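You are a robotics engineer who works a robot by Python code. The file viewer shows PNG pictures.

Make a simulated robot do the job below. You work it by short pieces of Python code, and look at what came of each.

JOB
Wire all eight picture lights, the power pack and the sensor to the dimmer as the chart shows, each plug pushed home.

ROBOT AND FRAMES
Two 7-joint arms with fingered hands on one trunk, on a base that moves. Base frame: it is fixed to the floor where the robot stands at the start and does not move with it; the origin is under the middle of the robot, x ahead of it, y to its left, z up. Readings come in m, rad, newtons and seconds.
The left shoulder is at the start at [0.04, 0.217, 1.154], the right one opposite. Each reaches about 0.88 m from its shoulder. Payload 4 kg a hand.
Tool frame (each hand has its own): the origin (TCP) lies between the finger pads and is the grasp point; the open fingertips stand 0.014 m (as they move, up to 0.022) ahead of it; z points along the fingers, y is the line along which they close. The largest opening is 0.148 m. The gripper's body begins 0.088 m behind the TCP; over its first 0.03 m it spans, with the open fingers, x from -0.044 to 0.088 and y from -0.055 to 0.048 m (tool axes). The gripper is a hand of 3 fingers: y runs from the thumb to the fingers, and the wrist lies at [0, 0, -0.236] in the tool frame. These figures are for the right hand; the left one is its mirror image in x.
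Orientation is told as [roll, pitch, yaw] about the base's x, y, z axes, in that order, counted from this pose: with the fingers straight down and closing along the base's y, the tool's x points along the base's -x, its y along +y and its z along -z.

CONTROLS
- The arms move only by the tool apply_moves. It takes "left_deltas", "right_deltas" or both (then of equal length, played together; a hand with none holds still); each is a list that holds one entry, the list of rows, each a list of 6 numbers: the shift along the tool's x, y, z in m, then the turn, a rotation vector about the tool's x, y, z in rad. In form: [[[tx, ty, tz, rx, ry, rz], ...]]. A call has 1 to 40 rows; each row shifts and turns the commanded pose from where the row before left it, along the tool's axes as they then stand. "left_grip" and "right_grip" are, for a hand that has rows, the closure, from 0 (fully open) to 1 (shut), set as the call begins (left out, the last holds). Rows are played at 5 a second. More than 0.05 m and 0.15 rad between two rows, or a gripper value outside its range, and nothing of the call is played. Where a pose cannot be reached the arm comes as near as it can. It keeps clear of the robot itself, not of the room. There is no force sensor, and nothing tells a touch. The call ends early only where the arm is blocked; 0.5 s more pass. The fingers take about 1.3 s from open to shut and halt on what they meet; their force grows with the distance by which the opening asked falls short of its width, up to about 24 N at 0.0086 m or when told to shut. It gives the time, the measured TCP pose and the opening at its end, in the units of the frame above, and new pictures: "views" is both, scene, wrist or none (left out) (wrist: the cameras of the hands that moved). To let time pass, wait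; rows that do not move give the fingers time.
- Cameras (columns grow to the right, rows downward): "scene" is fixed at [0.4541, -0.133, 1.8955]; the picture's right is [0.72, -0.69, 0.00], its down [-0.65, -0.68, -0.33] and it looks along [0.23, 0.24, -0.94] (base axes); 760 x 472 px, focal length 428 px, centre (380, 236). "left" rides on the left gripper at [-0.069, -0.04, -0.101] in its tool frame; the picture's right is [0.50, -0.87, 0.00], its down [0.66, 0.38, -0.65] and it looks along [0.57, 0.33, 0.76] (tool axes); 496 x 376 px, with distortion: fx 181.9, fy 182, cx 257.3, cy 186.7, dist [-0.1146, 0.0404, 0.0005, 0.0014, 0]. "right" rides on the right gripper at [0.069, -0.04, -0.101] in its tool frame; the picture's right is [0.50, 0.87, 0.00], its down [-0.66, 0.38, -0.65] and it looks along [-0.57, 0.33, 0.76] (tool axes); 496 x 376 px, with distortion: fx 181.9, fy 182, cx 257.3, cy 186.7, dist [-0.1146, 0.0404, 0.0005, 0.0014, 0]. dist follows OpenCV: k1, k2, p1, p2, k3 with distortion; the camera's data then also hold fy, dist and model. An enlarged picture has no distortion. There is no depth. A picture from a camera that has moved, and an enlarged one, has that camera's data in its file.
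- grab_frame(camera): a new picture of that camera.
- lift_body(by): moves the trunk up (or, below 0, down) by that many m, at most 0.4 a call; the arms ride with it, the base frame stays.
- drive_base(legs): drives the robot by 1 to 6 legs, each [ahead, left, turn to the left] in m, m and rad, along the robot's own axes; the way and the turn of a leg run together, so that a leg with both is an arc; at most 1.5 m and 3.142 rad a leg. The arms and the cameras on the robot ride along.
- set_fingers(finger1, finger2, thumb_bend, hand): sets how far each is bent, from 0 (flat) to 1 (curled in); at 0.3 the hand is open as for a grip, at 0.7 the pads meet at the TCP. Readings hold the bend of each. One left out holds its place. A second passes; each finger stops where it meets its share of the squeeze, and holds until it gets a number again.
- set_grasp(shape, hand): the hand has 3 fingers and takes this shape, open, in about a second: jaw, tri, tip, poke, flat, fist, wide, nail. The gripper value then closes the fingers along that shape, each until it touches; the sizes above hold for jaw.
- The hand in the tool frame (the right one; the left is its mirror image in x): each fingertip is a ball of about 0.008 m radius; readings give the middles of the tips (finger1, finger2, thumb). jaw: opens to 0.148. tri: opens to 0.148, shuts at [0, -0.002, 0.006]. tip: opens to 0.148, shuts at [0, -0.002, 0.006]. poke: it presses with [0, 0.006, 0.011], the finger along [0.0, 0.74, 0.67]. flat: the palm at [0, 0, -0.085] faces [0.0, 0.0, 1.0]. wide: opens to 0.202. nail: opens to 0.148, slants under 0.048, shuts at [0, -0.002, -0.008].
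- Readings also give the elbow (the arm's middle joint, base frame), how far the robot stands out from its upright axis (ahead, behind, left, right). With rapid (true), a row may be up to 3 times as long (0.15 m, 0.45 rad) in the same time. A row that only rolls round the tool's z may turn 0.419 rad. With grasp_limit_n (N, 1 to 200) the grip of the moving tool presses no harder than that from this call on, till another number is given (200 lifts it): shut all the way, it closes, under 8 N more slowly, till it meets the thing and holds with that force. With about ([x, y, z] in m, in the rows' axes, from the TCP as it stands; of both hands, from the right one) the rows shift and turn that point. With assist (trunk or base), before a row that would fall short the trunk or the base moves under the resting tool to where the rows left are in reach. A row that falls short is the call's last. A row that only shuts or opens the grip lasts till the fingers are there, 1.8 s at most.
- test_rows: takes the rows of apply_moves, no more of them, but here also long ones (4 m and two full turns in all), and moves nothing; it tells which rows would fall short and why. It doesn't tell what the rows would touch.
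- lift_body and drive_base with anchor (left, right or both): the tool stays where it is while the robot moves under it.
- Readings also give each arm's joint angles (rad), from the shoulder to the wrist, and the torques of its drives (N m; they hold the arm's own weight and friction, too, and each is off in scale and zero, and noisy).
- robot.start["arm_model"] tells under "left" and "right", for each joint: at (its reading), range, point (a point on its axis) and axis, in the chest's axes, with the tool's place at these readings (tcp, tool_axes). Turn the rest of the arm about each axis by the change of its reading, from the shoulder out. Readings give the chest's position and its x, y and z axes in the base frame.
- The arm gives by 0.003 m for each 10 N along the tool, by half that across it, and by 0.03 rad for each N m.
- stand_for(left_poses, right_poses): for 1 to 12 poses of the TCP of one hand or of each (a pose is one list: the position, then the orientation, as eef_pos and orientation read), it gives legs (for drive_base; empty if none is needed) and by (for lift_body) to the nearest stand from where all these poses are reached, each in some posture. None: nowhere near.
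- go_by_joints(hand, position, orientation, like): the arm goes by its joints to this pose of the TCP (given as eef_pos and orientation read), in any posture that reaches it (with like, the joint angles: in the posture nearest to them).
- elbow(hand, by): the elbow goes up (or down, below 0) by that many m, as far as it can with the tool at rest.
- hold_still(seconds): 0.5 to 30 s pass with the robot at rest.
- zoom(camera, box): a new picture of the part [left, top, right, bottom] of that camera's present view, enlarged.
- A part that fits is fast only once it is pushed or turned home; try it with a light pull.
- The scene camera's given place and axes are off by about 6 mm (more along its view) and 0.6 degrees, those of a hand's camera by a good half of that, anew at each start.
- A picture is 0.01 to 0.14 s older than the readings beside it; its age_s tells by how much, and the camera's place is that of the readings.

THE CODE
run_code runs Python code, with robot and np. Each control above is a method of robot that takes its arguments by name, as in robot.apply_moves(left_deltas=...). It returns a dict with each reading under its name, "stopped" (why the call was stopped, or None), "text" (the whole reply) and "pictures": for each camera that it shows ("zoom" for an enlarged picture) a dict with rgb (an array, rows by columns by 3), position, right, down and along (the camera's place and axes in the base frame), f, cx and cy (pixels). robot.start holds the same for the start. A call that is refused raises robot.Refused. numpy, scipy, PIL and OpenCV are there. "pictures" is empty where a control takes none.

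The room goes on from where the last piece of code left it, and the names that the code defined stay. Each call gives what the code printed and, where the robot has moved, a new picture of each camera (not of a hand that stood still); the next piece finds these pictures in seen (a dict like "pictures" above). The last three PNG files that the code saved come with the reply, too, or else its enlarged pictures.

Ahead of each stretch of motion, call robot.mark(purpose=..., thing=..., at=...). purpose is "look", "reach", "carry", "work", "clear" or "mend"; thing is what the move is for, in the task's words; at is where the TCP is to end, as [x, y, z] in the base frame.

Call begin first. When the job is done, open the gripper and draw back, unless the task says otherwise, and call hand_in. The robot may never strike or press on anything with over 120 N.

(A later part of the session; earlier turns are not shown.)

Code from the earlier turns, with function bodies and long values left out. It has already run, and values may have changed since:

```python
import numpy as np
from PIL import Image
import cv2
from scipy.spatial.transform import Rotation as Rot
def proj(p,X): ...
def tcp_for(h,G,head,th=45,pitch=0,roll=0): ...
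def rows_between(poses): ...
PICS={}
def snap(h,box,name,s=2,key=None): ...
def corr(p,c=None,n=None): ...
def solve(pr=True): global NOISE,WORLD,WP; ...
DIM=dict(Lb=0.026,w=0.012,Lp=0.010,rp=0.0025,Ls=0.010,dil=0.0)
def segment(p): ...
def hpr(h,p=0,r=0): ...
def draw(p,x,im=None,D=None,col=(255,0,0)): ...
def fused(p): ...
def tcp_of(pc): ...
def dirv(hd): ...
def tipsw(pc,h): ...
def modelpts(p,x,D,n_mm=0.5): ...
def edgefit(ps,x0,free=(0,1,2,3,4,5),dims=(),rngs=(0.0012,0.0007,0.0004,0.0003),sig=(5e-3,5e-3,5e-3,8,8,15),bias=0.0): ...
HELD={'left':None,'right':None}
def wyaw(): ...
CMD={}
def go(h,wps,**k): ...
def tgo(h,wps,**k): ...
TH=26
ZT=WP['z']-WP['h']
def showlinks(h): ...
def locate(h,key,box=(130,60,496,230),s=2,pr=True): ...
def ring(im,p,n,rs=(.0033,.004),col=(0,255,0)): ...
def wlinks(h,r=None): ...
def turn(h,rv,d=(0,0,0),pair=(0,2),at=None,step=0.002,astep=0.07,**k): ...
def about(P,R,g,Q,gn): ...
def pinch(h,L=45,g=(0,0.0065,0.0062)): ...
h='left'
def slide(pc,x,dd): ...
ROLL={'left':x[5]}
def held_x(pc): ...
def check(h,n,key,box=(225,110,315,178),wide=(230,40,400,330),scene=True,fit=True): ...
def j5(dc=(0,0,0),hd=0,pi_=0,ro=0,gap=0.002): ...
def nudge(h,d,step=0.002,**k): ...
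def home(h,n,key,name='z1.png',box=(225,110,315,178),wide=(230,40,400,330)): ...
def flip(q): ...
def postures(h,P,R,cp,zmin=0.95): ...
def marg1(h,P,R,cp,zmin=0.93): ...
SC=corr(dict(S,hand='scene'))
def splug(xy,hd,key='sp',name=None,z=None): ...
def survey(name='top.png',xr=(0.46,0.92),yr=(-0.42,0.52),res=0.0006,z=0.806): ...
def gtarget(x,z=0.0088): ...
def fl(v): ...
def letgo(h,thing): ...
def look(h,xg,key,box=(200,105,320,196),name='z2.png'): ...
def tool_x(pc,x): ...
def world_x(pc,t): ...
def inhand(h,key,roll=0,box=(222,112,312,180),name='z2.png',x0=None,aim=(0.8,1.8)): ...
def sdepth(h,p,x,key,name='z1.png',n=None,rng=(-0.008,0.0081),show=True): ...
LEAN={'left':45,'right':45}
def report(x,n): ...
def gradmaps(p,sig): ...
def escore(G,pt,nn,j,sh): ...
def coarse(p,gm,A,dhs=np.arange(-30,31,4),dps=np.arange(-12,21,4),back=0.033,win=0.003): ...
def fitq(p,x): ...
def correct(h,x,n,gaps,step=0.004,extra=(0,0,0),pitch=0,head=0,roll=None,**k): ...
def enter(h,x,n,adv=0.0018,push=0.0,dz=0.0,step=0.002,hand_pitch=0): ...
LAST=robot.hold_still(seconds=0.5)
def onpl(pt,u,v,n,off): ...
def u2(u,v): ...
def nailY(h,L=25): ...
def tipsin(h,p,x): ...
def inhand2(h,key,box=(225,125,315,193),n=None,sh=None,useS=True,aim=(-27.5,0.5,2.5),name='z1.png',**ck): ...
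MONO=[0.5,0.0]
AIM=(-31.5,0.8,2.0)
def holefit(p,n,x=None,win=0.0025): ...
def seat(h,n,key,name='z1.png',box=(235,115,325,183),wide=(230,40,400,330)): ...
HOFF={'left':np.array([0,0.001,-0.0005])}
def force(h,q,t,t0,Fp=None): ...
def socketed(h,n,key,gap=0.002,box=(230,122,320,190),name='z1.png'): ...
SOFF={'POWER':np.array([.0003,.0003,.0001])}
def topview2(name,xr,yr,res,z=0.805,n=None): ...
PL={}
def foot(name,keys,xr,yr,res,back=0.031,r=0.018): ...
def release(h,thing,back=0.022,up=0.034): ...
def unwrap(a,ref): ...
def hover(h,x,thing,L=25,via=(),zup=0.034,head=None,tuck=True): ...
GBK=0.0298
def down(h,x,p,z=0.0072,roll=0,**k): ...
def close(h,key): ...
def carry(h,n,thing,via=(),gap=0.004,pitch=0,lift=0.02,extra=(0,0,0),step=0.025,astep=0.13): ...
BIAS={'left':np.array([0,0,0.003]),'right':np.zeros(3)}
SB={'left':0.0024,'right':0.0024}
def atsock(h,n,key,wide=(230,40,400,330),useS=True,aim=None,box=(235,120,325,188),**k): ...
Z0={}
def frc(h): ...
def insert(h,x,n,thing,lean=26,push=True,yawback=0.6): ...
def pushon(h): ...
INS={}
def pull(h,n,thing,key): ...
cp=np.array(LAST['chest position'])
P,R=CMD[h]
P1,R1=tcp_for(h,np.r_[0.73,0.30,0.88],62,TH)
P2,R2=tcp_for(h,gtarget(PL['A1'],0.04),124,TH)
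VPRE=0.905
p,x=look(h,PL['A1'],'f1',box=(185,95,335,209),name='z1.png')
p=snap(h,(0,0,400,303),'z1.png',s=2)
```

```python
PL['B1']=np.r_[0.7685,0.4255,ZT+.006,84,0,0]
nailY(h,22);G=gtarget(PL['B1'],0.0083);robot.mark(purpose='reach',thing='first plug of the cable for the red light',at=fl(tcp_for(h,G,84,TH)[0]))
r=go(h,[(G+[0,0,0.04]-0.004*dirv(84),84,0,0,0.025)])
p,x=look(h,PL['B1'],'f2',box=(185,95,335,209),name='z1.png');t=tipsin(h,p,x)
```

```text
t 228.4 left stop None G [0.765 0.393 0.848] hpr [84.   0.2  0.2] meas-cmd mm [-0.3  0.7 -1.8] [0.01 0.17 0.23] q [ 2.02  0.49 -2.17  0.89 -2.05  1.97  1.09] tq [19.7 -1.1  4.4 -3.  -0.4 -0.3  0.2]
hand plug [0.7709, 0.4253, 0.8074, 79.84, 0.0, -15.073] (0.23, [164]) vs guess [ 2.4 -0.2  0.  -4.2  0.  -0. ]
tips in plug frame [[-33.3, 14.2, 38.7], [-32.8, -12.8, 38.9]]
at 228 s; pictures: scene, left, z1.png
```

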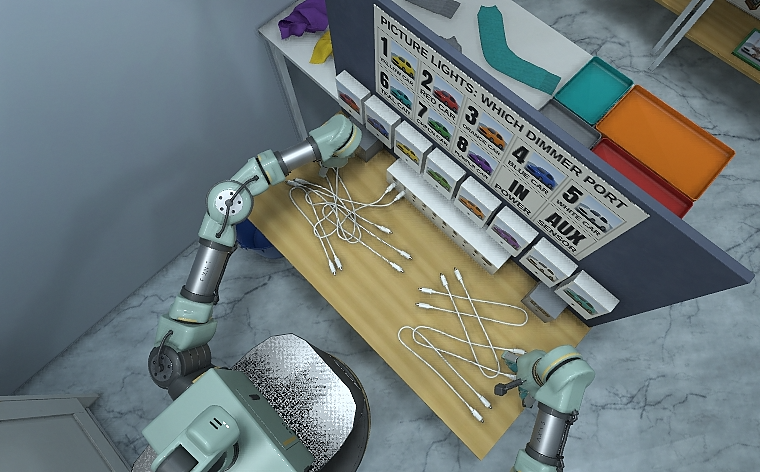

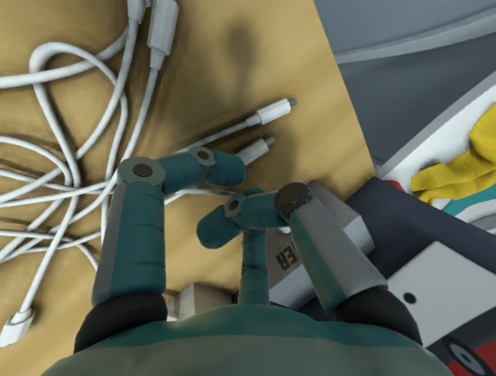

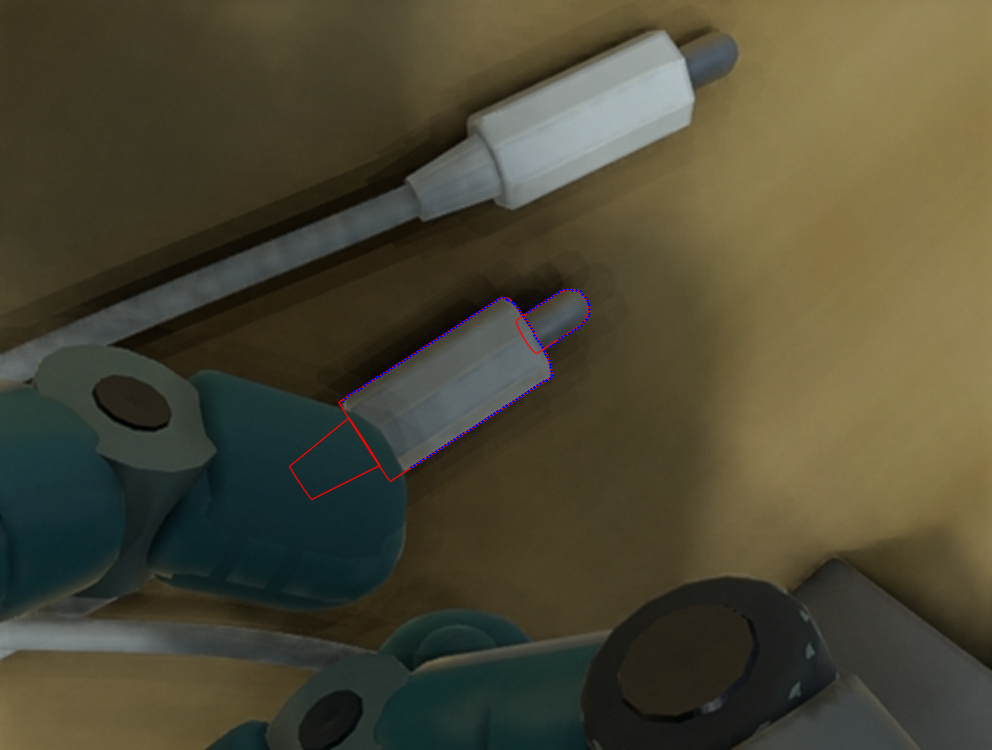

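```python
import inspect
print('TH',TH,'GBK',GBK,'AIM',AIM,'VPRE',VPRE,'BIAS',BIAS,'SB',SB,'HOFF',HOFF,'SOFF',SOFF,'MONO',MONO,'wyaw',wyaw())
for k,v in WORLD.items():print(k,np.round(v,4))
for k,v in PL.items():print(k,np.round(v,4))
```

```text
TH 26 GBK 0.0298 AIM (-31.5, 0.8, 2.0) VPRE 0.905 BIAS {'left': array([0.   , 0.   , 0.003]), 'right': array([0., 0., 0.])} SB {'left': 0.0024, 'right': 0.0024} HOFF {'left': array([ 0.   ,  0.001, -0.001])} SOFF {'POWER': array([0., 0., 0.])} MONO [0.5, 0.0] wyaw 0.6617589493489968
IN [0.844 0.223 0.829]
1 [0.845 0.187 0.829]
2 [0.845 0.151 0.829]
3 [0.845 0.115 0.829]
4 [0.846 0.079 0.829]
5 [0.846 0.043 0.829]
6 [0.847 0.007 0.829]
7 [ 0.847 -0.028  0.829]
8 [ 0.847 -0.064  0.829]
AUX [ 0.848 -0.1    0.829]
red [0.878 0.427 0.921]
blue [0.879 0.323 0.921]
yellow [0.88  0.218 0.921]
green [0.881 0.114 0.921]
orange [0.882 0.009 0.921]
purple [ 0.884 -0.095  0.921]
white [ 0.885 -0.2    0.921]
teal [ 0.886 -0.304  0.921]
POWER [0.843 0.39  0.829]
SENSOR [ 0.85  -0.267  0.829]
pcorner [0.843 0.335 0.801]
wcorner [0.912 0.336 0.801]
C1pin [0.796 0.28  0.807]
C2pin [0.798 0.249 0.807]
A1 [  0.657   0.432   0.807 124.076   0.    -23.59 ]
A2 [  0.631   0.442   0.807 119.846   0.    -20.64 ]
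D1 [  0.762   0.166   0.807 -77.243   0.    -26.78 ]
D2 [  0.738   0.143   0.807 -72.945   0.    -20.472]
E1 [  0.729   0.054   0.807 -78.253   0.     15.313]
E2 [  0.688   0.042   0.807 -80.998   0.    -25.404]
F1 [   0.58     0.156    0.807 -108.847    0.      -7.663]
F2 [   0.558    0.157    0.807 -113.334    0.      -9.019]
B1 [ 0.768  0.425  0.807 84.     0.     0.   ]
at 228 s; pictures: none, as the robot has not moved
```

```python
topview2('top.png',(0.52,0.92),(-0.12,0.56),0.0006)
p,x=look(h,np.array([0.7709,0.4253,0.8074,79.84,0,-15]),'f2',box=(205,105,325,196),name='z1.png');tipsin(h,p,x)
r=robot.grab_frame(camera='scene');Image.fromarray(r['pictures']['scene']['rgb']).resize((1520,944)).save('s.png')
```

```text
hand plug [0.7709, 0.4253, 0.8074, 79.8496, 0.0, -15.6402] (0.18, [164]) vs guess [-0. -0.  0.  0.  0. -0.]
tips in plug frame [[-33.3, 14.2, 38.7], [-32.8, -12.8, 38.9]]
at 228 s; pictures: top.png, z1.png, s.png
```

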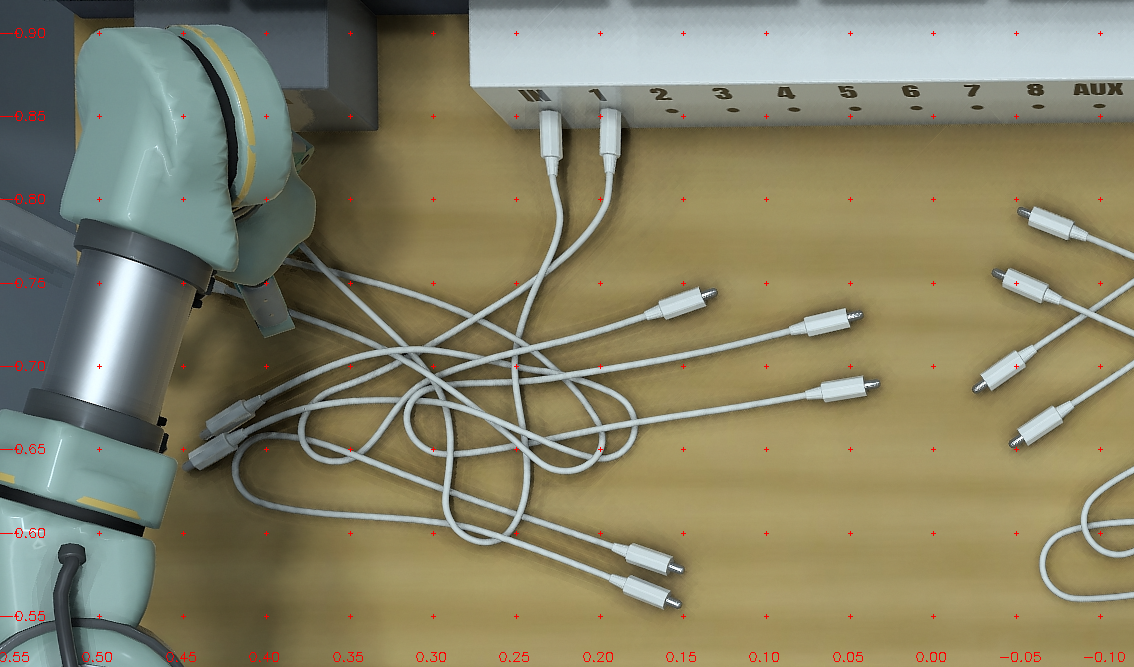

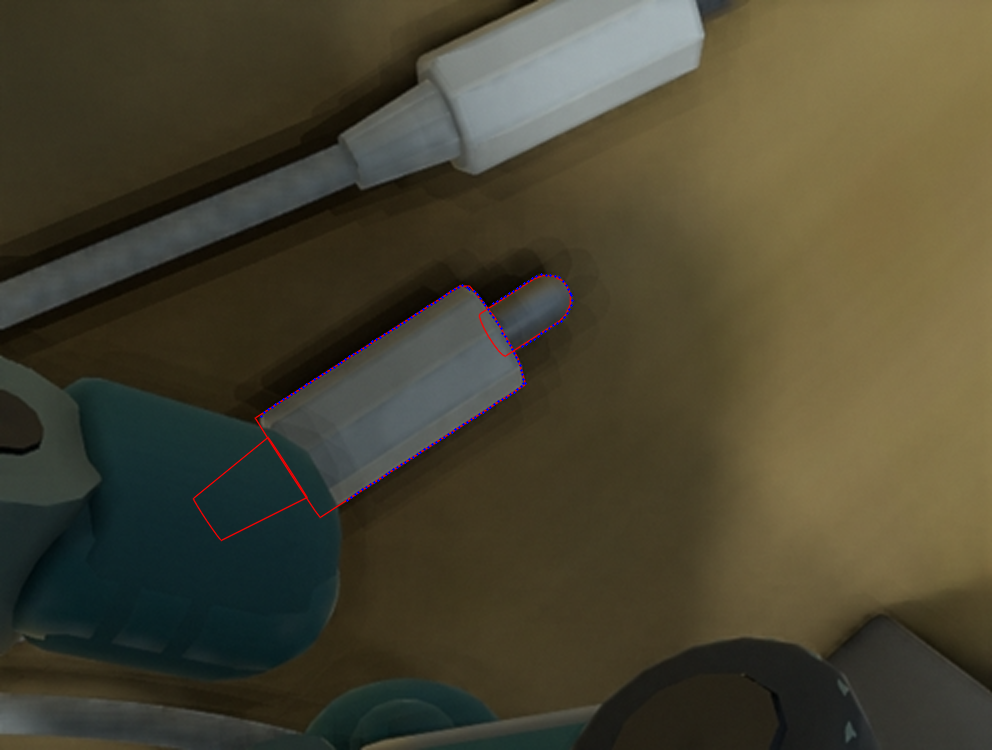

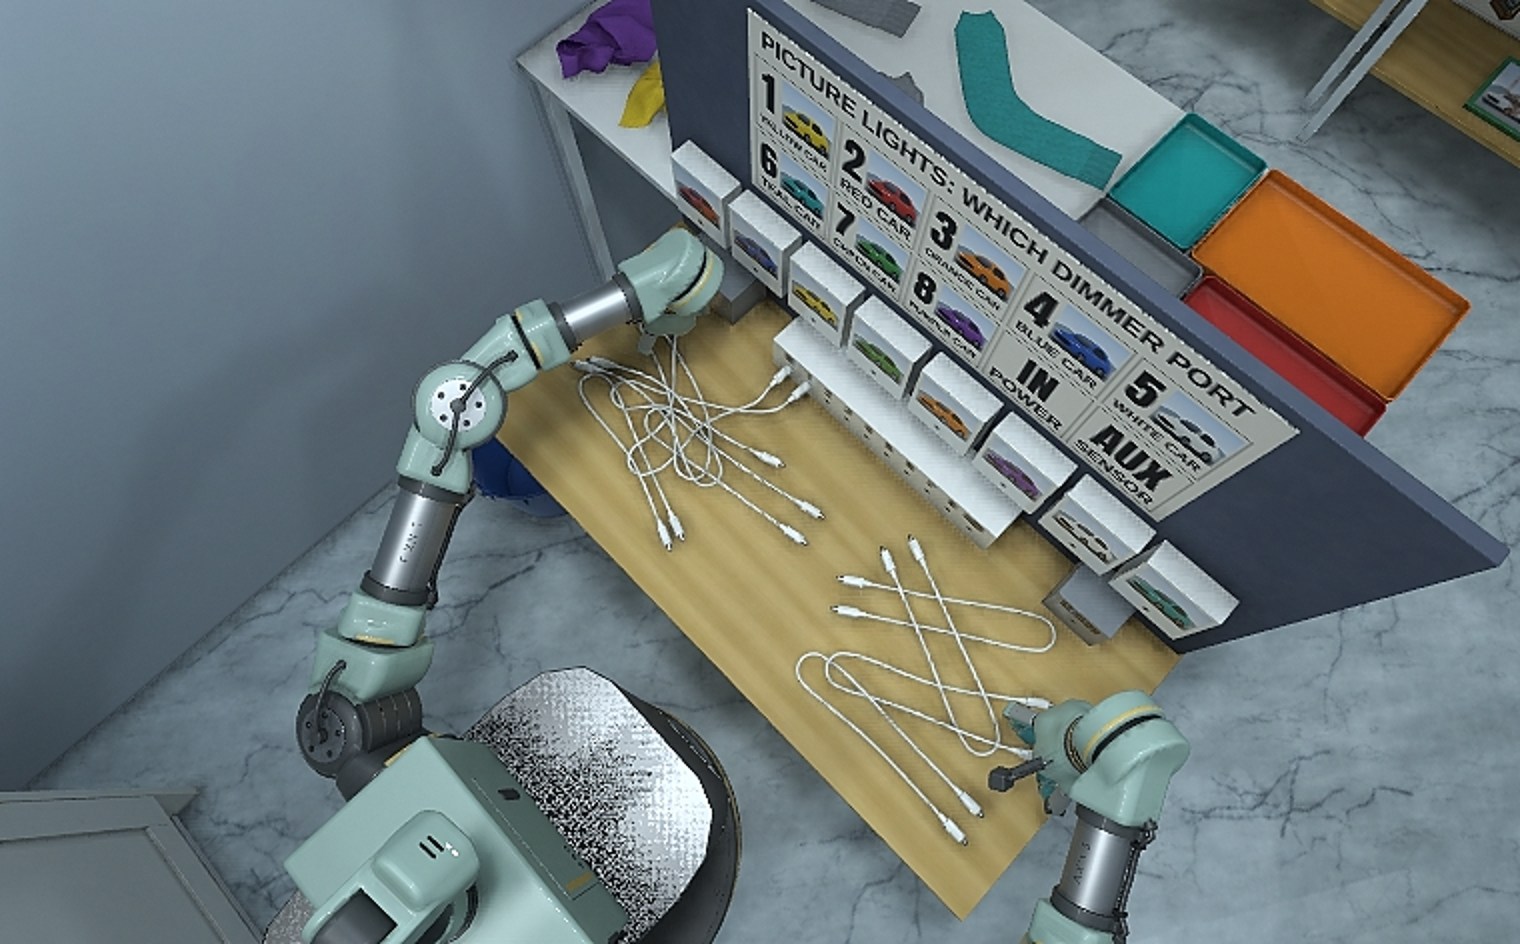

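```python
robot.mark(purpose='reach',thing='plug of the cable for the red light',at=fl(tcp_for(h,gtarget(x,0.0072),x[3],TH)[0]))
r=down(h,x,p)
p,x=look(h,x,'f3',box=(215,115,325,198),name='z1.png');tipsin(h,p,x)
```

```text
t 230.1 left stop None G [0.767 0.396 0.811] hpr [79.7  0.1 -0.3] meas-cmd mm [1.1 0.2 1.5] [-0.15  0.15 -0.19] q [ 1.97  0.55 -2.13  1.   -2.07  1.86  1.16] tq [14.6 -0.3  3.2 -2.2  0.2  0.5  0.1]
force [-2.2  0.6 -7.2] [[-0.0138, 0.0071, -0.0076], [0.0137, 0.0048, -0.0089]]
hand plug [0.7721, 0.4259, 0.8074, 80.0565, 0.0, -36.1383] (0.18, [158]) vs guess [ 1.3  0.7  0.   0.2  0.  -0. ]
tips in plug frame [[-29.9, 13.8, 2.1], [-28.4, -13.7, 4.3]]
at 231 s; pictures: scene, left, z1.png
```

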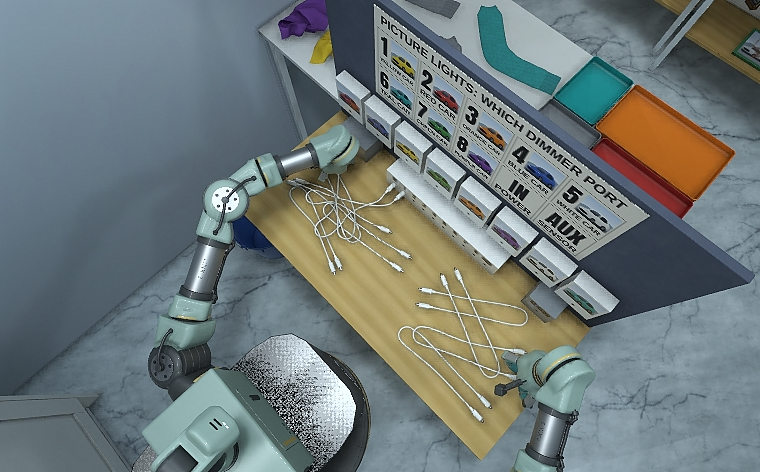

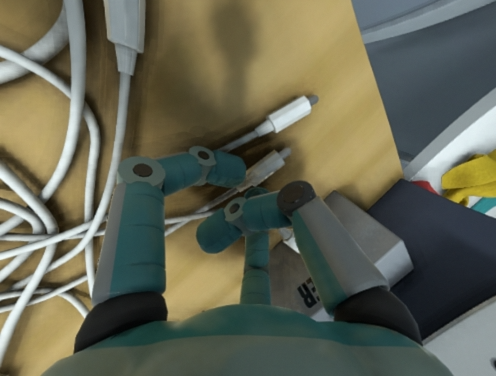

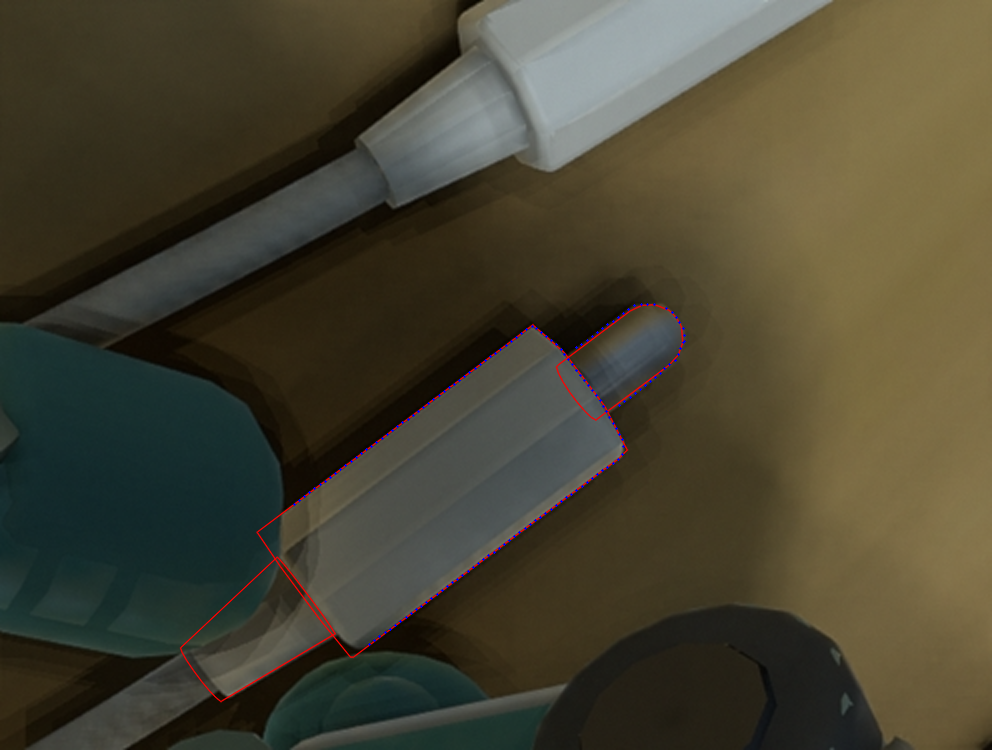

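```python
p,x=close(h,'f4')
```

```text
bend [0.75, 0.74, 1.0] r [0.009 0.01  0.028] z [-0.01  -0.01  -0.039] pair dist 0.0404
[[-0.0085, 0.002, -0.0096], [0.0099, 0.0013, -0.0103]] tip distance 18.4
score 2073 mono tips mid [-32.1  -0.8   1. ] grip slide 2.1 in hand: yaw,pitch [ 1.2 -7.3] fit (0.16, [157]) tips [[-32.3, 9.0, 1.4], [-32.2, -9.4, 2.3]] F z 14.1
at 235 s; pictures: scene, z1.png
```

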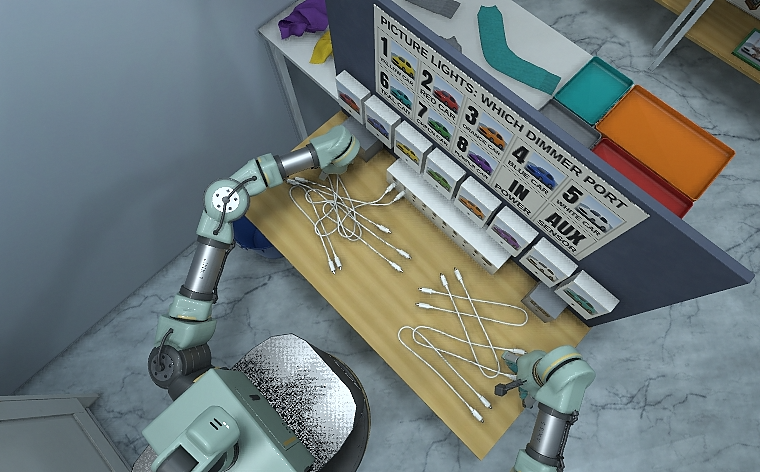

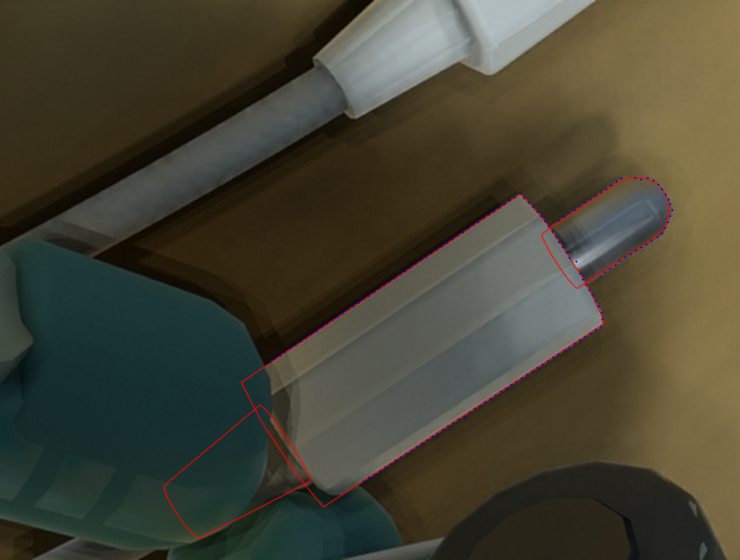

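```python
Z0[h]=np.array(LAST[h+'_joint torques'])
r=carry(h,'red','plug of the cable for the red light',via=[(np.array([0.785,0.428,0.865]),55,-7,0,0.022),(np.array([0.82,0.428,0.915]),17,-7,0,0.025)],pitch=-7,gap=0.005)
p,x=atsock(h,'red','f5')
```

```text
t 239.0 left stop None G [0.862 0.427 0.923] hpr [ 2.  -6.9  0.2] meas-cmd mm [-1.8 -0.1 -0.9] [1.35 0.07 0.18] q [ 1.98  0.44 -2.    0.29 -1.72  1.78 -0.72] tq [20.4 -1.2  2.2 -2.2 -0.1 -0.5  0.2]
[[-0.0085, 0.002, -0.0096], [0.0099, 0.0013, -0.0103]] tip distance 18.4 elbow [0.4873, 0.3476, 1.0487]
score 516 mono tips mid [-34.8   5.9   6.9] grip slide -8.0 in hand: yaw,pitch [-0.8  1.8] fit (1.25, [70]) tips [[-34.0, 13.0, 3.2], [-33.4, -5.4, 4.1]] F z 115.1
locate [-1.2 -0.4 -0. ] hole [ 0.  -0.1  0.1] 630 scene hole [ 0.1 -0.1 -0. ] 615 scene slide -1.8 score 207 -9 (bias used)
tip-socket [-5.6 -6.5 -6.6] F-socket [-14.9  -6.4  -6.2] head,pitch -0.6 2.2
at 239 s; pictures: scene, left, z1.png
```

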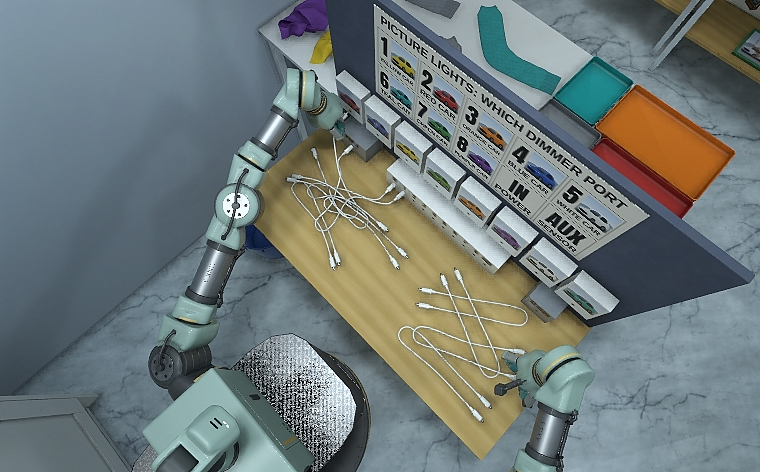

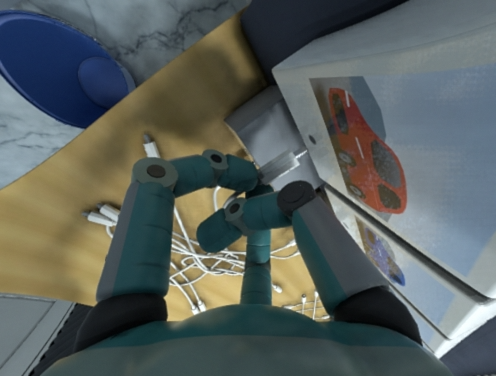

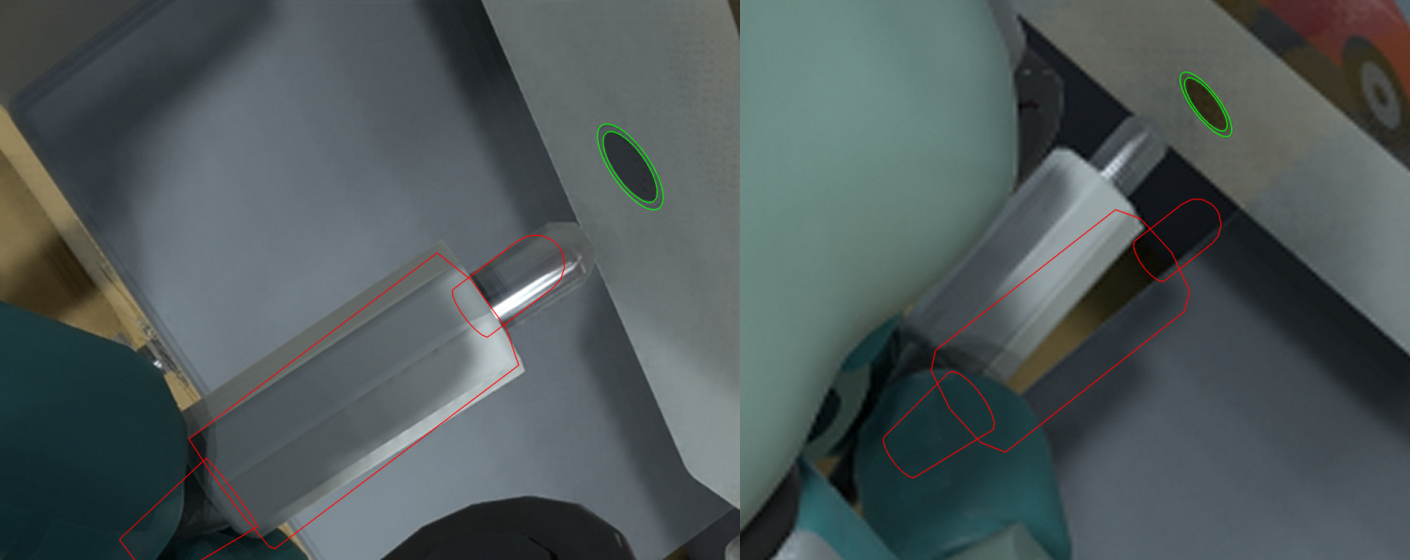

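```python
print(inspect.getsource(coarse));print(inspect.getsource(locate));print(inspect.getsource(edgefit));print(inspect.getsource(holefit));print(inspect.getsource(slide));print(DIM)
p,x=atsock(h,'red','f6',dps=np.arange(-36,1,3),dhs=np.arange(-16,17,4));frc(h)
```

```text
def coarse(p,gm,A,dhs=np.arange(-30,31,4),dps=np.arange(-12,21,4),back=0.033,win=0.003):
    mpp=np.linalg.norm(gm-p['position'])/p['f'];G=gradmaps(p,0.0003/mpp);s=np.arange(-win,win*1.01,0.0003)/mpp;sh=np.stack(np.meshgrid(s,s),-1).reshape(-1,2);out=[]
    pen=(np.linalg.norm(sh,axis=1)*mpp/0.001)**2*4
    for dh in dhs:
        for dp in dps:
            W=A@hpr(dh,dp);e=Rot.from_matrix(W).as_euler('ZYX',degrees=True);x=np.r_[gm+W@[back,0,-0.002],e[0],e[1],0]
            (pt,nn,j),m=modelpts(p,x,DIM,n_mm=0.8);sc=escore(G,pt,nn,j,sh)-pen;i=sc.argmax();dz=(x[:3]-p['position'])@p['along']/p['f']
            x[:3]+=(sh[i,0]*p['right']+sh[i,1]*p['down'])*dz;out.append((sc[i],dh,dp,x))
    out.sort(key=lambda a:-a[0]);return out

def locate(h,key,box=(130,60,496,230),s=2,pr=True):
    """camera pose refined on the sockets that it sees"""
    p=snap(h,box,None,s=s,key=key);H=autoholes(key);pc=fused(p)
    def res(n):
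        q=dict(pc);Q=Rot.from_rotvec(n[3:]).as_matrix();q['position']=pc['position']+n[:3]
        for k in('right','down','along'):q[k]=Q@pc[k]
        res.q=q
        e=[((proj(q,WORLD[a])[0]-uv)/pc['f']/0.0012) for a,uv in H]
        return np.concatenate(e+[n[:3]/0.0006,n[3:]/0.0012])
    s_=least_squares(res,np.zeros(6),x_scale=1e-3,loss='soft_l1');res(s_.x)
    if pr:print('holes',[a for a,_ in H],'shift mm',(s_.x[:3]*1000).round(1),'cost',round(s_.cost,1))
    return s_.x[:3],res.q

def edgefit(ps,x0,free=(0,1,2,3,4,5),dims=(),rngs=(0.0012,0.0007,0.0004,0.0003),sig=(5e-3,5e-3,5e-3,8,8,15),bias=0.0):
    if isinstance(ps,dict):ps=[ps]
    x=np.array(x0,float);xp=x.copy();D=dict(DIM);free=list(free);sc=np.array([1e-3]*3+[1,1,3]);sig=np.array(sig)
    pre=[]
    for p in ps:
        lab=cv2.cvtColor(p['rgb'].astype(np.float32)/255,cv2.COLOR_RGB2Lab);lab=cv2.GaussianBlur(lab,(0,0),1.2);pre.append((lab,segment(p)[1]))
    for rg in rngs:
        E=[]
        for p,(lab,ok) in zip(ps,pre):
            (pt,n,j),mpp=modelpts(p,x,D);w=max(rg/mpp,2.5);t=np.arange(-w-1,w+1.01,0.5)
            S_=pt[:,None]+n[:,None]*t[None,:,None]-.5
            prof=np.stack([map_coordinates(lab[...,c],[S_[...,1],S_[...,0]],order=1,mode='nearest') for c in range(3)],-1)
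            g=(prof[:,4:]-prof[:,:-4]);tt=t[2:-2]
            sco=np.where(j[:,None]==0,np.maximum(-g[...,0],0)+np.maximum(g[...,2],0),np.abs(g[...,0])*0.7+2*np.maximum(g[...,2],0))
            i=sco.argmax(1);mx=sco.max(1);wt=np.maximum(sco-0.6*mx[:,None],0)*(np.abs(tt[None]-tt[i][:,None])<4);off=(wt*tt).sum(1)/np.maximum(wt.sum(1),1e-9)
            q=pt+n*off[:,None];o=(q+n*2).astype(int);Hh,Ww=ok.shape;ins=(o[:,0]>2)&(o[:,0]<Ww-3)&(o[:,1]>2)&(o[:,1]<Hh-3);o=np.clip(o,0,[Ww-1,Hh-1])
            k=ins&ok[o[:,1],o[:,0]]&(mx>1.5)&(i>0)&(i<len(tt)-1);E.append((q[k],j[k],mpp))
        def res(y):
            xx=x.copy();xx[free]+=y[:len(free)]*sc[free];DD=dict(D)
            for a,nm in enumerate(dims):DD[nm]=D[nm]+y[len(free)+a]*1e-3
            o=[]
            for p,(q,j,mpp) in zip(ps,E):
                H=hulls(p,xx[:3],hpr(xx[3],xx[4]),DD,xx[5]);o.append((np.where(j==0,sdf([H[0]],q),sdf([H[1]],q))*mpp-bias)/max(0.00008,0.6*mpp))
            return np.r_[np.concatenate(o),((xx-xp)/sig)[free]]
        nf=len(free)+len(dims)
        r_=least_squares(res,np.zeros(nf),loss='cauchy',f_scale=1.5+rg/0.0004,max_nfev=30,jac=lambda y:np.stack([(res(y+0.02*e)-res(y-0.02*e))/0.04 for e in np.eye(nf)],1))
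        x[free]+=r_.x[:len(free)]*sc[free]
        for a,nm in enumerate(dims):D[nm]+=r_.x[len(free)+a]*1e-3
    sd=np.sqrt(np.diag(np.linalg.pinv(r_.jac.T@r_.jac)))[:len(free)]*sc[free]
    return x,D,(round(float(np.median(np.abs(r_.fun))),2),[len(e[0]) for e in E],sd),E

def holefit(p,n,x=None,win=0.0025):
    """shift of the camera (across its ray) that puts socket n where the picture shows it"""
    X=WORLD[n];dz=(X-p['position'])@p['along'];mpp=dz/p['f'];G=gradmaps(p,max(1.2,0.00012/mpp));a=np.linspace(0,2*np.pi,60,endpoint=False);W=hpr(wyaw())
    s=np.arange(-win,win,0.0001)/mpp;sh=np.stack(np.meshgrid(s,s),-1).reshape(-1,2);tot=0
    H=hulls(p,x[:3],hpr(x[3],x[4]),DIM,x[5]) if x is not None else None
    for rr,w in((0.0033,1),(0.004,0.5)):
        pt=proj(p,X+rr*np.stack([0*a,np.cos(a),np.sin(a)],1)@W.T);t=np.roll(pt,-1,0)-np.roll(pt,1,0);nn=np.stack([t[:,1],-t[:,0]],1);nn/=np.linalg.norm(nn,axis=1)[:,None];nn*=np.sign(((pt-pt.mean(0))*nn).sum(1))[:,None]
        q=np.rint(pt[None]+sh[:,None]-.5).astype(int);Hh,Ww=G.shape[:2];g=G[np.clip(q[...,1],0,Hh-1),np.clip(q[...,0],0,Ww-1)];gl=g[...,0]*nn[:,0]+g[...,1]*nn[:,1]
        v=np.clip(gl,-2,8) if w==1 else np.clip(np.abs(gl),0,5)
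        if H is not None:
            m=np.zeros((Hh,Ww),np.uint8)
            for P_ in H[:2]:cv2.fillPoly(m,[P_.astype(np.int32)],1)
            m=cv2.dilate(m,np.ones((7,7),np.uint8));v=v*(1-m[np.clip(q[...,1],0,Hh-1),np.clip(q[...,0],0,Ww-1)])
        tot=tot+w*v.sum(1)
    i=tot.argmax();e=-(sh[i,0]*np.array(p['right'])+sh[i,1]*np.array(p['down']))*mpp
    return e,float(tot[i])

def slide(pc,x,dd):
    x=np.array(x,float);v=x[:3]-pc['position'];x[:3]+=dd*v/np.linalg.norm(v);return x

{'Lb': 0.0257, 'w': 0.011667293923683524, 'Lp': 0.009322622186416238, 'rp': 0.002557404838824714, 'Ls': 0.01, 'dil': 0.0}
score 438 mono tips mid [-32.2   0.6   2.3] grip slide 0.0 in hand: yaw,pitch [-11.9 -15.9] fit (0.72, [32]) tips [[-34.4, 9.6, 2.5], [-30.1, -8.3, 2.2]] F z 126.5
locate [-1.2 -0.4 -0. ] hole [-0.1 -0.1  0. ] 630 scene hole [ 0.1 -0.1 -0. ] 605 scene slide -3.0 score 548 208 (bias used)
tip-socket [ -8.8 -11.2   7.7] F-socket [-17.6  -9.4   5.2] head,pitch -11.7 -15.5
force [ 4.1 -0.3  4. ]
at 239 s; pictures: z1.png
```

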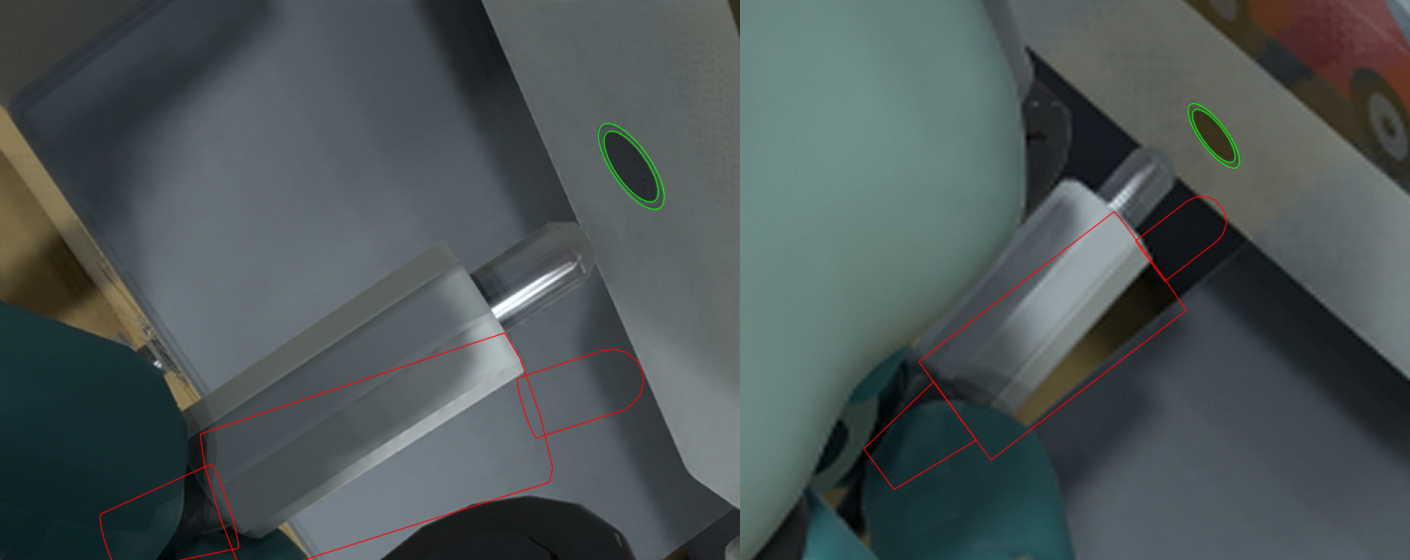

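```python
def gmap(p,sig_m,X):
    mpp=np.linalg.norm(X-p['position'])/p['f'];sig=max(sig_m/mpp,1.0);key='_g%.2f'%sig
    if key not in p:
        lab=cv2.GaussianBlur(cv2.cvtColor(p['rgb'].astype(np.float32)/255,cv2.COLOR_RGB2Lab),(0,0),sig);ok=segment(p)[1].astype(np.float32)
        p[key]=np.stack([cv2.Sobel(lab[...,c],cv2.CV_32F,dx,1-dx,ksize=3)/8*sig*2.5*ok*w for c,w in((0,1),(1,1),(2,1.5)) for dx in(1,0)],-1)
    return p[key]
def ascore(p,G,x,n_mm=0.6,sat=5.):
    (pt,nn,j),m=modelpts(p,x,DIM,n_mm=n_mm);q=(pt-.5).astype(np.float32)
    g=np.concatenate([cv2.remap(G[...,:3],q[None,:,0],q[None,:,1],cv2.INTER_LINEAR)[0],cv2.remap(G[...,3:],q[None,:,0],q[None,:,1],cv2.INTER_LINEAR)[0]],1).reshape(-1,3,2) if False else None
    i=np.clip(np.floor(q).astype(int),0,[G.shape[1]-2,G.shape[0]-2]);f=np.clip(q-i,0,1)[:,:,None]
    g=((G[i[:,1],i[:,0]]*(1-f[:,0])+G[i[:,1],i[:,0]+1]*f[:,0])*(1-f[:,1])+(G[i[:,1]+1,i[:,0]]*(1-f[:,0])+G[i[:,1]+1,i[:,0]+1]*f[:,0])*f[:,1]).reshape(-1,3,2)
    gn=np.linalg.norm((g*nn[:,None]).sum(2),axis=1);gt=np.linalg.norm(g[...,0]*nn[:,1,None]-g[...,1]*nn[:,0,None],axis=1);v=np.maximum(gn-0.8*gt,0)
    return (np.log1p(v/1.5)*np.where(j==0,1,1.4)).sum()*n_mm
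def anyfit(ps,x0,ws=None,sT=0.0012,sA=7.,sR=14.,scales=(0.0005,0.00025,0.00013),pop=36,its=(14,12,12),seed=0,s0=1.):
    """outline fit on any background; unknowns: tail point, heading, pitch, roll"""
    rng=np.random.default_rng(seed);ws=ws or [1]*len(ps);T0=x0[:3]-0.032*hpr(x0[3],x0[4])[:,0];sc=np.r_[[sT]*3,sA,sA,sR]
    def X(y):
        a=x0[3:]+y[3:]*sc[3:];return np.r_[T0+y[:3]*sT+0.032*hpr(a[0],a[1])[:,0],a]
    m=np.zeros(6);C=np.eye(6)*s0**2
    for s,it in zip(scales,its):
        Gs=[gmap(p,s,x0[:3]) for p in ps];f=lambda y:sum(w*ascore(p,G,X(y)) for w,p,G in zip(ws,ps,Gs))-1.2*(y@y)
        best=(f(m),m.copy());C=C+np.eye(6)*(s/0.0005*0.15)**2
        for k in range(it):
            Y=rng.multivariate_normal(m,C,pop*(3 if s==scales[0] and k<3 else 1));v=np.array([f(y) for y in Y]);o=np.argsort(-v)[:pop//4]
            if v[o[0]]>best[0]:best=(v[o[0]],Y[o[0]].copy())
            w=np.log(len(o)+.5)-np.log(np.arange(1,len(o)+1));w/=w.sum();d=Y[o]-m;m=w@Y[o];C=0.55*C+0.45*(d.T*w)@d
        if f(m)<best[0]:m=best[1]
    x=X(m);return x,[round(ascore(p,G,x)) for p,G in zip(ps,Gs)],m
def heldpose(h,p):
    P,R=tcp_of(p);g,A=HELD[h];W=R@A@hpr(0,0,ROLL[h]);return np.r_[P+R@g,Rot.from_matrix(W).as_euler('ZYX',degrees=True)]
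def sethold(h,p,x):
    P,R=tcp_of(p);t=np.radians(LEAN[h]);f=np.array([0,-np.cos(t),np.sin(t)]);up=np.array([0,-np.sin(t),-np.cos(t)]);A=R@np.stack([f,np.cross(up,f),up],1)
    W=hpr(x[3],x[4]);rel=Rot.from_matrix(A.T@W).as_euler('ZYX',degrees=True);Wn=A@hpr(rel[0],rel[1])
    HELD[h]=(R.T@(x[:3]-P),R.T@Wn);ROLL[h]=Rot.from_matrix(Wn.T@hpr(x[3],x[4],x[5])).as_rotvec(degrees=True)[0]
    print('in hand: yaw,pitch',rel[:2].round(1),'tips',(((tipsw(p,h)-x[:3])@W)*1000).round(1).tolist()[:2])
def twoview(h,n,key,wide=(230,40,400,330),box=(235,120,325,188),useS=True,**k):
    if h=='right':wide=(496-wide[2]+18,wide[1],496-wide[0]+18,wide[3]);box=(496-box[2]+18,box[1],496-box[0]+18,box[3])
    sh,q=locate(h,key+'w',box=wide,pr=False);p=fused(snap(h,box,None,s=2,key=key));p['position']=p['position']+sh;x0=heldpose(h,p)
    e,sc=holefit(p,n,x0);print('locate',(sh*1e3).round(1),'hole',(e*1e3).round(1),round(sc),end=' ')
    if sc>60:p['position']=p['position']+e
    x0=heldpose(h,p);x1,q1,m=anyfit([p],x0,**k);print('| mono',q1,m.round(1));report(x1,n)
    uv=proj(SC,x1[:3])[0];b=corr(snap('scene',[uv[0]-20,uv[1]-12,uv[0]+16,uv[1]+14],None,s=2,key=key+'s'))
    es,ss=holefit(b,n,x1,win=0.0015);print('scene hole',(es*1e3).round(1),round(ss),end=' ')
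    if ss>150:b['position']=b['position']+es
    G=gmap(b,0.0002,x1[:3]);ds=np.arange(-0.004,0.0061,0.0002);S_=np.array([ascore(b,G,slide(p,x1,d)) for d in ds]);i=int(S_.argmax());print('slide',round(ds[i]*1e3,1),'score',round(S_[i]),round(np.median(S_)),end=' ')
    if useS and 0<i<len(ds)-1 and S_[i]>1.5*np.median(S_) and S_[i]>30:
        x,q2,m=anyfit([p,b],slide(p,x1,ds[i]),ws=[1,.7],scales=(0.0002,0.00013),its=(10,10),s0=0.2);print('both',q2)
    else:x=slide(p,x1,SB[h]);print('(bias used)')
    sethold(h,p,x);im=ring(draw(b,x),b,n);c=proj(b,x[:3])[0].astype(int);im=im[max(0,c[1]-330):c[1]+380,max(0,c[0]-520):c[0]+330]
    Image.fromarray(np.hstack([cv2.resize(ring(draw(p,x),p,n),(740,560),interpolation=cv2.INTER_AREA),cv2.resize(im,(int(im.shape[1]*560/im.shape[0]),560),interpolation=cv2.INTER_AREA)])).save('z1.png')
    report(x,n);return p,x
# restore the in-hand pose measured right after the pinch
p4=fused(PICS['f4']);Tw=tipsw(p4,h);P,R=tcp_of(p4);t=np.radians(LEAN[h]);f=np.array([0,-np.cos(t),np.sin(t)]);up=np.array([0,-np.sin(t),-np.cos(t)]);W=R@np.stack([f,np.cross(up,f),up],1)@hpr(1.2,-7.3)
x4=np.r_[(Tw[0]+Tw[1])/2-W@np.array([-32.25,-0.2,1.85])*1e-3,Rot.from_matrix(W).as_euler('ZYX',degrees=True)];x4[5]=-30
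import time;t0=time.time()
xa,q,m=anyfit([p4],x4);print(xa,q,m,time.time()-t0);sethold(h,p4,xa)
p,x=twoview(h,'red','f7');print(time.time()-t0)
```

```text
[  0.773   0.431   0.815  81.648  -8.199 -38.607] [236] [ 0.431  0.076 -0.399  0.117 -0.126 -0.615] 4.168212890625
in hand: yaw,pitch [ 2.  -8.2] tips [[-32.3, 9.5, 1.9], [-32.4, -8.9, 2.9]]
locate [-1.2 -0.4 -0. ] hole [ 0.  -0.1  0.1] 630 | mono [161] [ 0.3 -0.4 -0.4  0.3 -0.6  0. ]
tip-socket [-7.6  1.3  6.5] F-socket [-16.7   0.6   4.6] head,pitch 4.2 -12.1
scene hole [ 0.1 -0.1 -0. ] 604 slide 2.6 score 123 53 both [154, 121]
in hand: yaw,pitch [  3.1 -11.6] tips [[-32.3, 11.0, 4.2], [-32.7, -7.4, 5.2]]
tip-socket [-7.  -0.4  4.2] F-socket [-16.1  -0.9   2.3] head,pitch 3.3 -11.2
16.637815475463867
at 239 s; pictures: z1.png
```

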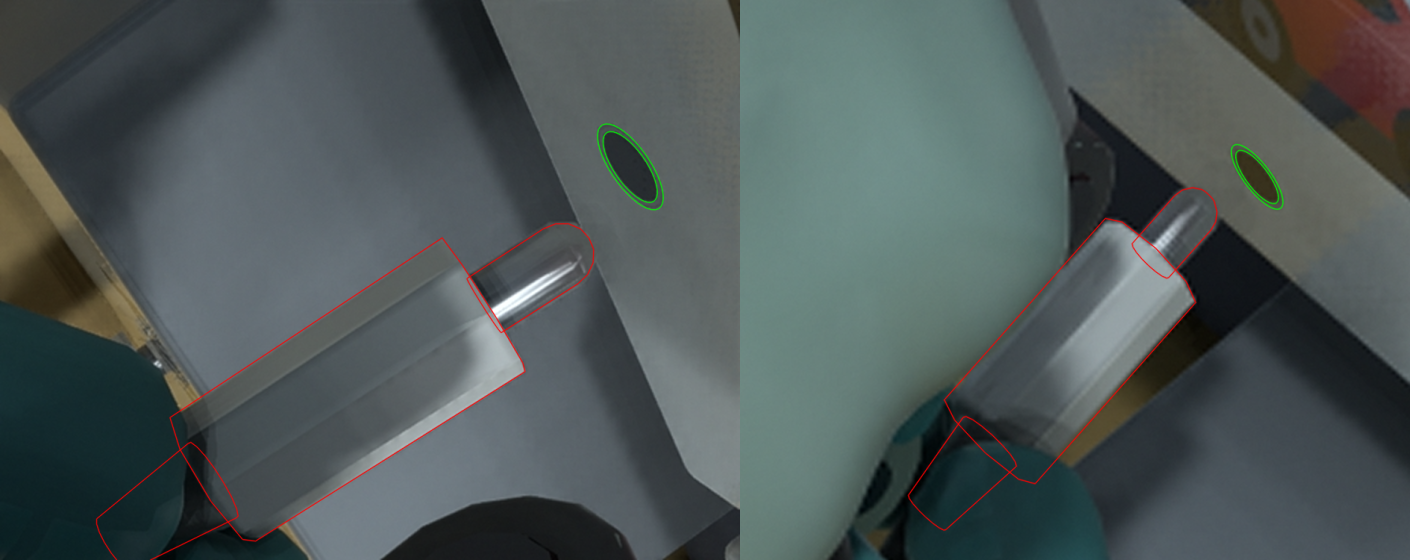

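```python
r=insert(h,x,'red','plug in the red light',lean=26,push=False)
p,x=twoview(h,'red','f8',sA=10)
```

```text
lean now 21.6 hand heading 0.1
NOT MOVED 9 left hand would fall short: row 2, 4 (row 2: the arm is stretched; short by 0.003 m and 0.0 rad; another posture of the arm reaches the last pose; with assist the robot looks for a place from which the rows are in reach)
left fingertips at the last pose, as now bent (base frame): [[0.837, 0.437, 0.926], [0.838, 0.419, 0.926], [0.801, 0.429, 0.943]]
Traceback (most recent call last):
  File "code163", line 1, in <module>
    r=insert(h,x,'red','plug in the red light',lean=26,push=False)
  File "code146", line 37, in insert
    r=tgo(h,wps,astep=0.05);print(r[h+'_fingertips'][:2]);frc(h);return r
  File "code55", line 20, in tgo
    if not t.startswith('every row'):print('NOT MOVED',len(rows),t);raise RuntimeError('unreachable')
                                                                    ^^^^^^^^^^^^^^^^^^^^^^^^^^^^^^^^^
RuntimeError: unreachable
at 239 s; pictures: scene
```

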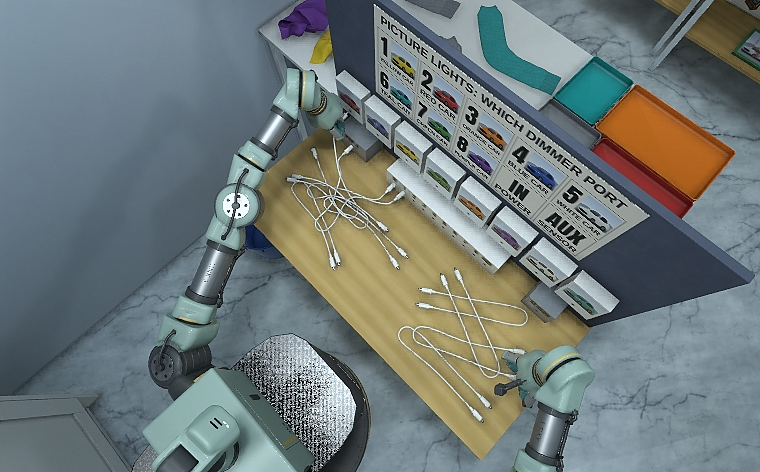

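```python
cp0=np.array(LAST['chest position']);print(cp0,[ (j['range']) for j in robot.start['arm_model']['left']['joints']] if 'joints' in robot.start['arm_model']['left'] else robot.start['arm_model']['left'].keys())
keep=HELD['left'];kl=LEAN['left']
def tcpY(G,hd,L):
    t=np.radians(L);f=np.array([0,-np.cos(t),np.sin(t)]);up=np.array([0,-np.sin(t),-np.cos(t)]);R=hpr(hd)@np.stack([f,np.cross(up,f),up],1).T;return np.array(G)-R@np.array([0,0.0074,-0.0093]),R
T_=[('red',WORLD['red']-[0.022,0,0],0.7,26),('blue',WORLD['blue']-[0.022,0,0],0.7,26),('orange',WORLD['orange']-[0.022,0,0],0.7,26),('2',WORLD['2']-[0.022,0,0],0.7,26),('4',WORLD['4']-[0.022,0,0],0.7,26),('B2',[0.748,0.432,0.81],72,24),('A1',[0.674,0.407,0.81],124,24),('D2',[0.73,0.167,0.81],-73,24),('E2',[0.683,0.07,0.81],-81,24),('F2',[0.57,0.185,0.81],-113,24)]
for dz in(0,0.06,0.12):
    print('dz',dz)
    for nm,G,hd,L in T_:
        try:o=postures('left',*tcpY(G,hd,L),cp0+[0,0,dz]);print('  ',nm,o.get(1))
        except Exception as e:print('  ',nm,'err',e)
```

```text
[ 0.135 -0.001  0.923] dict_keys(['at', 'range', 'point', 'axis', 'slides', 'tcp', 'tool_axes'])
dz 0
   red None
   blue (0.5, array([ 2. ,  0.4, -1.8,  0.5, -1.8,  1.6, -0.4]))
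   orange None
   2 (0.77, array([ 1.9,  0.4, -1.8,  1.1, -2. ,  1.5,  0.4]))
   4 (0.62, array([ 1.8,  0.2, -1.7,  1.1, -2.2,  1.6,  0.4]))
   B2 (0.55, array([ 1.9,  0.7, -2. ,  1.1, -2.2,  1.9,  1. ]))
   A1 (0.5, array([ 2. ,  0.7, -2. ,  1.2, -2.3,  2.4,  1.7]))
   D2 (1.02, array([ 1.7,  0.6, -1.4,  1.3, -1.8,  1.7, -1.1]))
   E2 (0.92, array([ 1.7,  0.5, -1.5,  1.5, -1.7,  1.6, -0.9]))
   F2 (0.69, array([ 1.7,  0.9, -1.4,  1.8, -1.7,  1.9, -1.6]))
dz 0.06
   red (0.25, array([ 1.8,  0.5, -1.8,  0.3, -1.8,  1.6, -0.6]))
   blue (0.73, array([ 1.9,  0.5, -1.8,  0.8, -1.9,  1.5, -0.2]))
   orange None
   2 (0.77, array([ 1.8,  0.4, -1.8,  1.2, -2.1,  1.4,  0.5]))
   4 (0.63, array([ 1.8,  0.2, -1.8,  1.1, -2.1,  1.4,  0.5]))
   B2 (0.59, array([ 1.8,  0.7, -2. ,  1.2, -2.3,  1.8,  1.2]))
   A1 (0.52, array([ 1.9,  0.7, -2. ,  1.2, -2.2,  2.2,  1.8]))
   D2 (1.02, array([ 1.6,  0.6, -1.5,  1.4, -1.8,  1.6, -1. ]))
   E2 (0.94, array([ 1.7,  0.5, -1.6,  1.6, -1.7,  1.4, -0.8]))
   F2 (0.65, array([ 1.4,  0.9, -1.2,  1.9, -1.9,  1.9, -1.6]))
dz 0.12
   red (0.53, array([ 1.8,  0.6, -1.8,  0.6, -1.8,  1.4, -0.4]))
   blue (0.84, array([ 1.7,  0.6, -1.7,  0.9, -2. ,  1.5, -0.1]))
   orange (0.3, array([ 1.7, -0.1, -1.6,  0.5, -2.2,  1.6,  0.2]))
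   2 (0.72, array([ 1.7,  0.4, -1.8,  1.2, -2.1,  1.3,  0.6]))
   4 (0.64, array([ 1.7,  0.2, -1.8,  1.1, -2.2,  1.4,  0.6]))
   B2 (0.56, array([ 1.7,  0.7, -1.9,  1.2, -2.3,  1.7,  1.2]))
   A1 (0.58, array([ 1.7,  0.7, -2. ,  1.2, -2.3,  2.1,  1.9]))
   D2 (1.02, array([ 1.5,  0.7, -1.5,  1.4, -1.8,  1.5, -1. ]))
   E2 (0.94, array([ 1.5,  0.5, -1.5,  1.6, -1.9,  1.4, -0.8]))
   F2 (0.64, array([ 1.2,  0.8, -1.1,  1.9, -2.1,  2. , -1.6]))
at 239 s; pictures: none, as the robot has not moved
```

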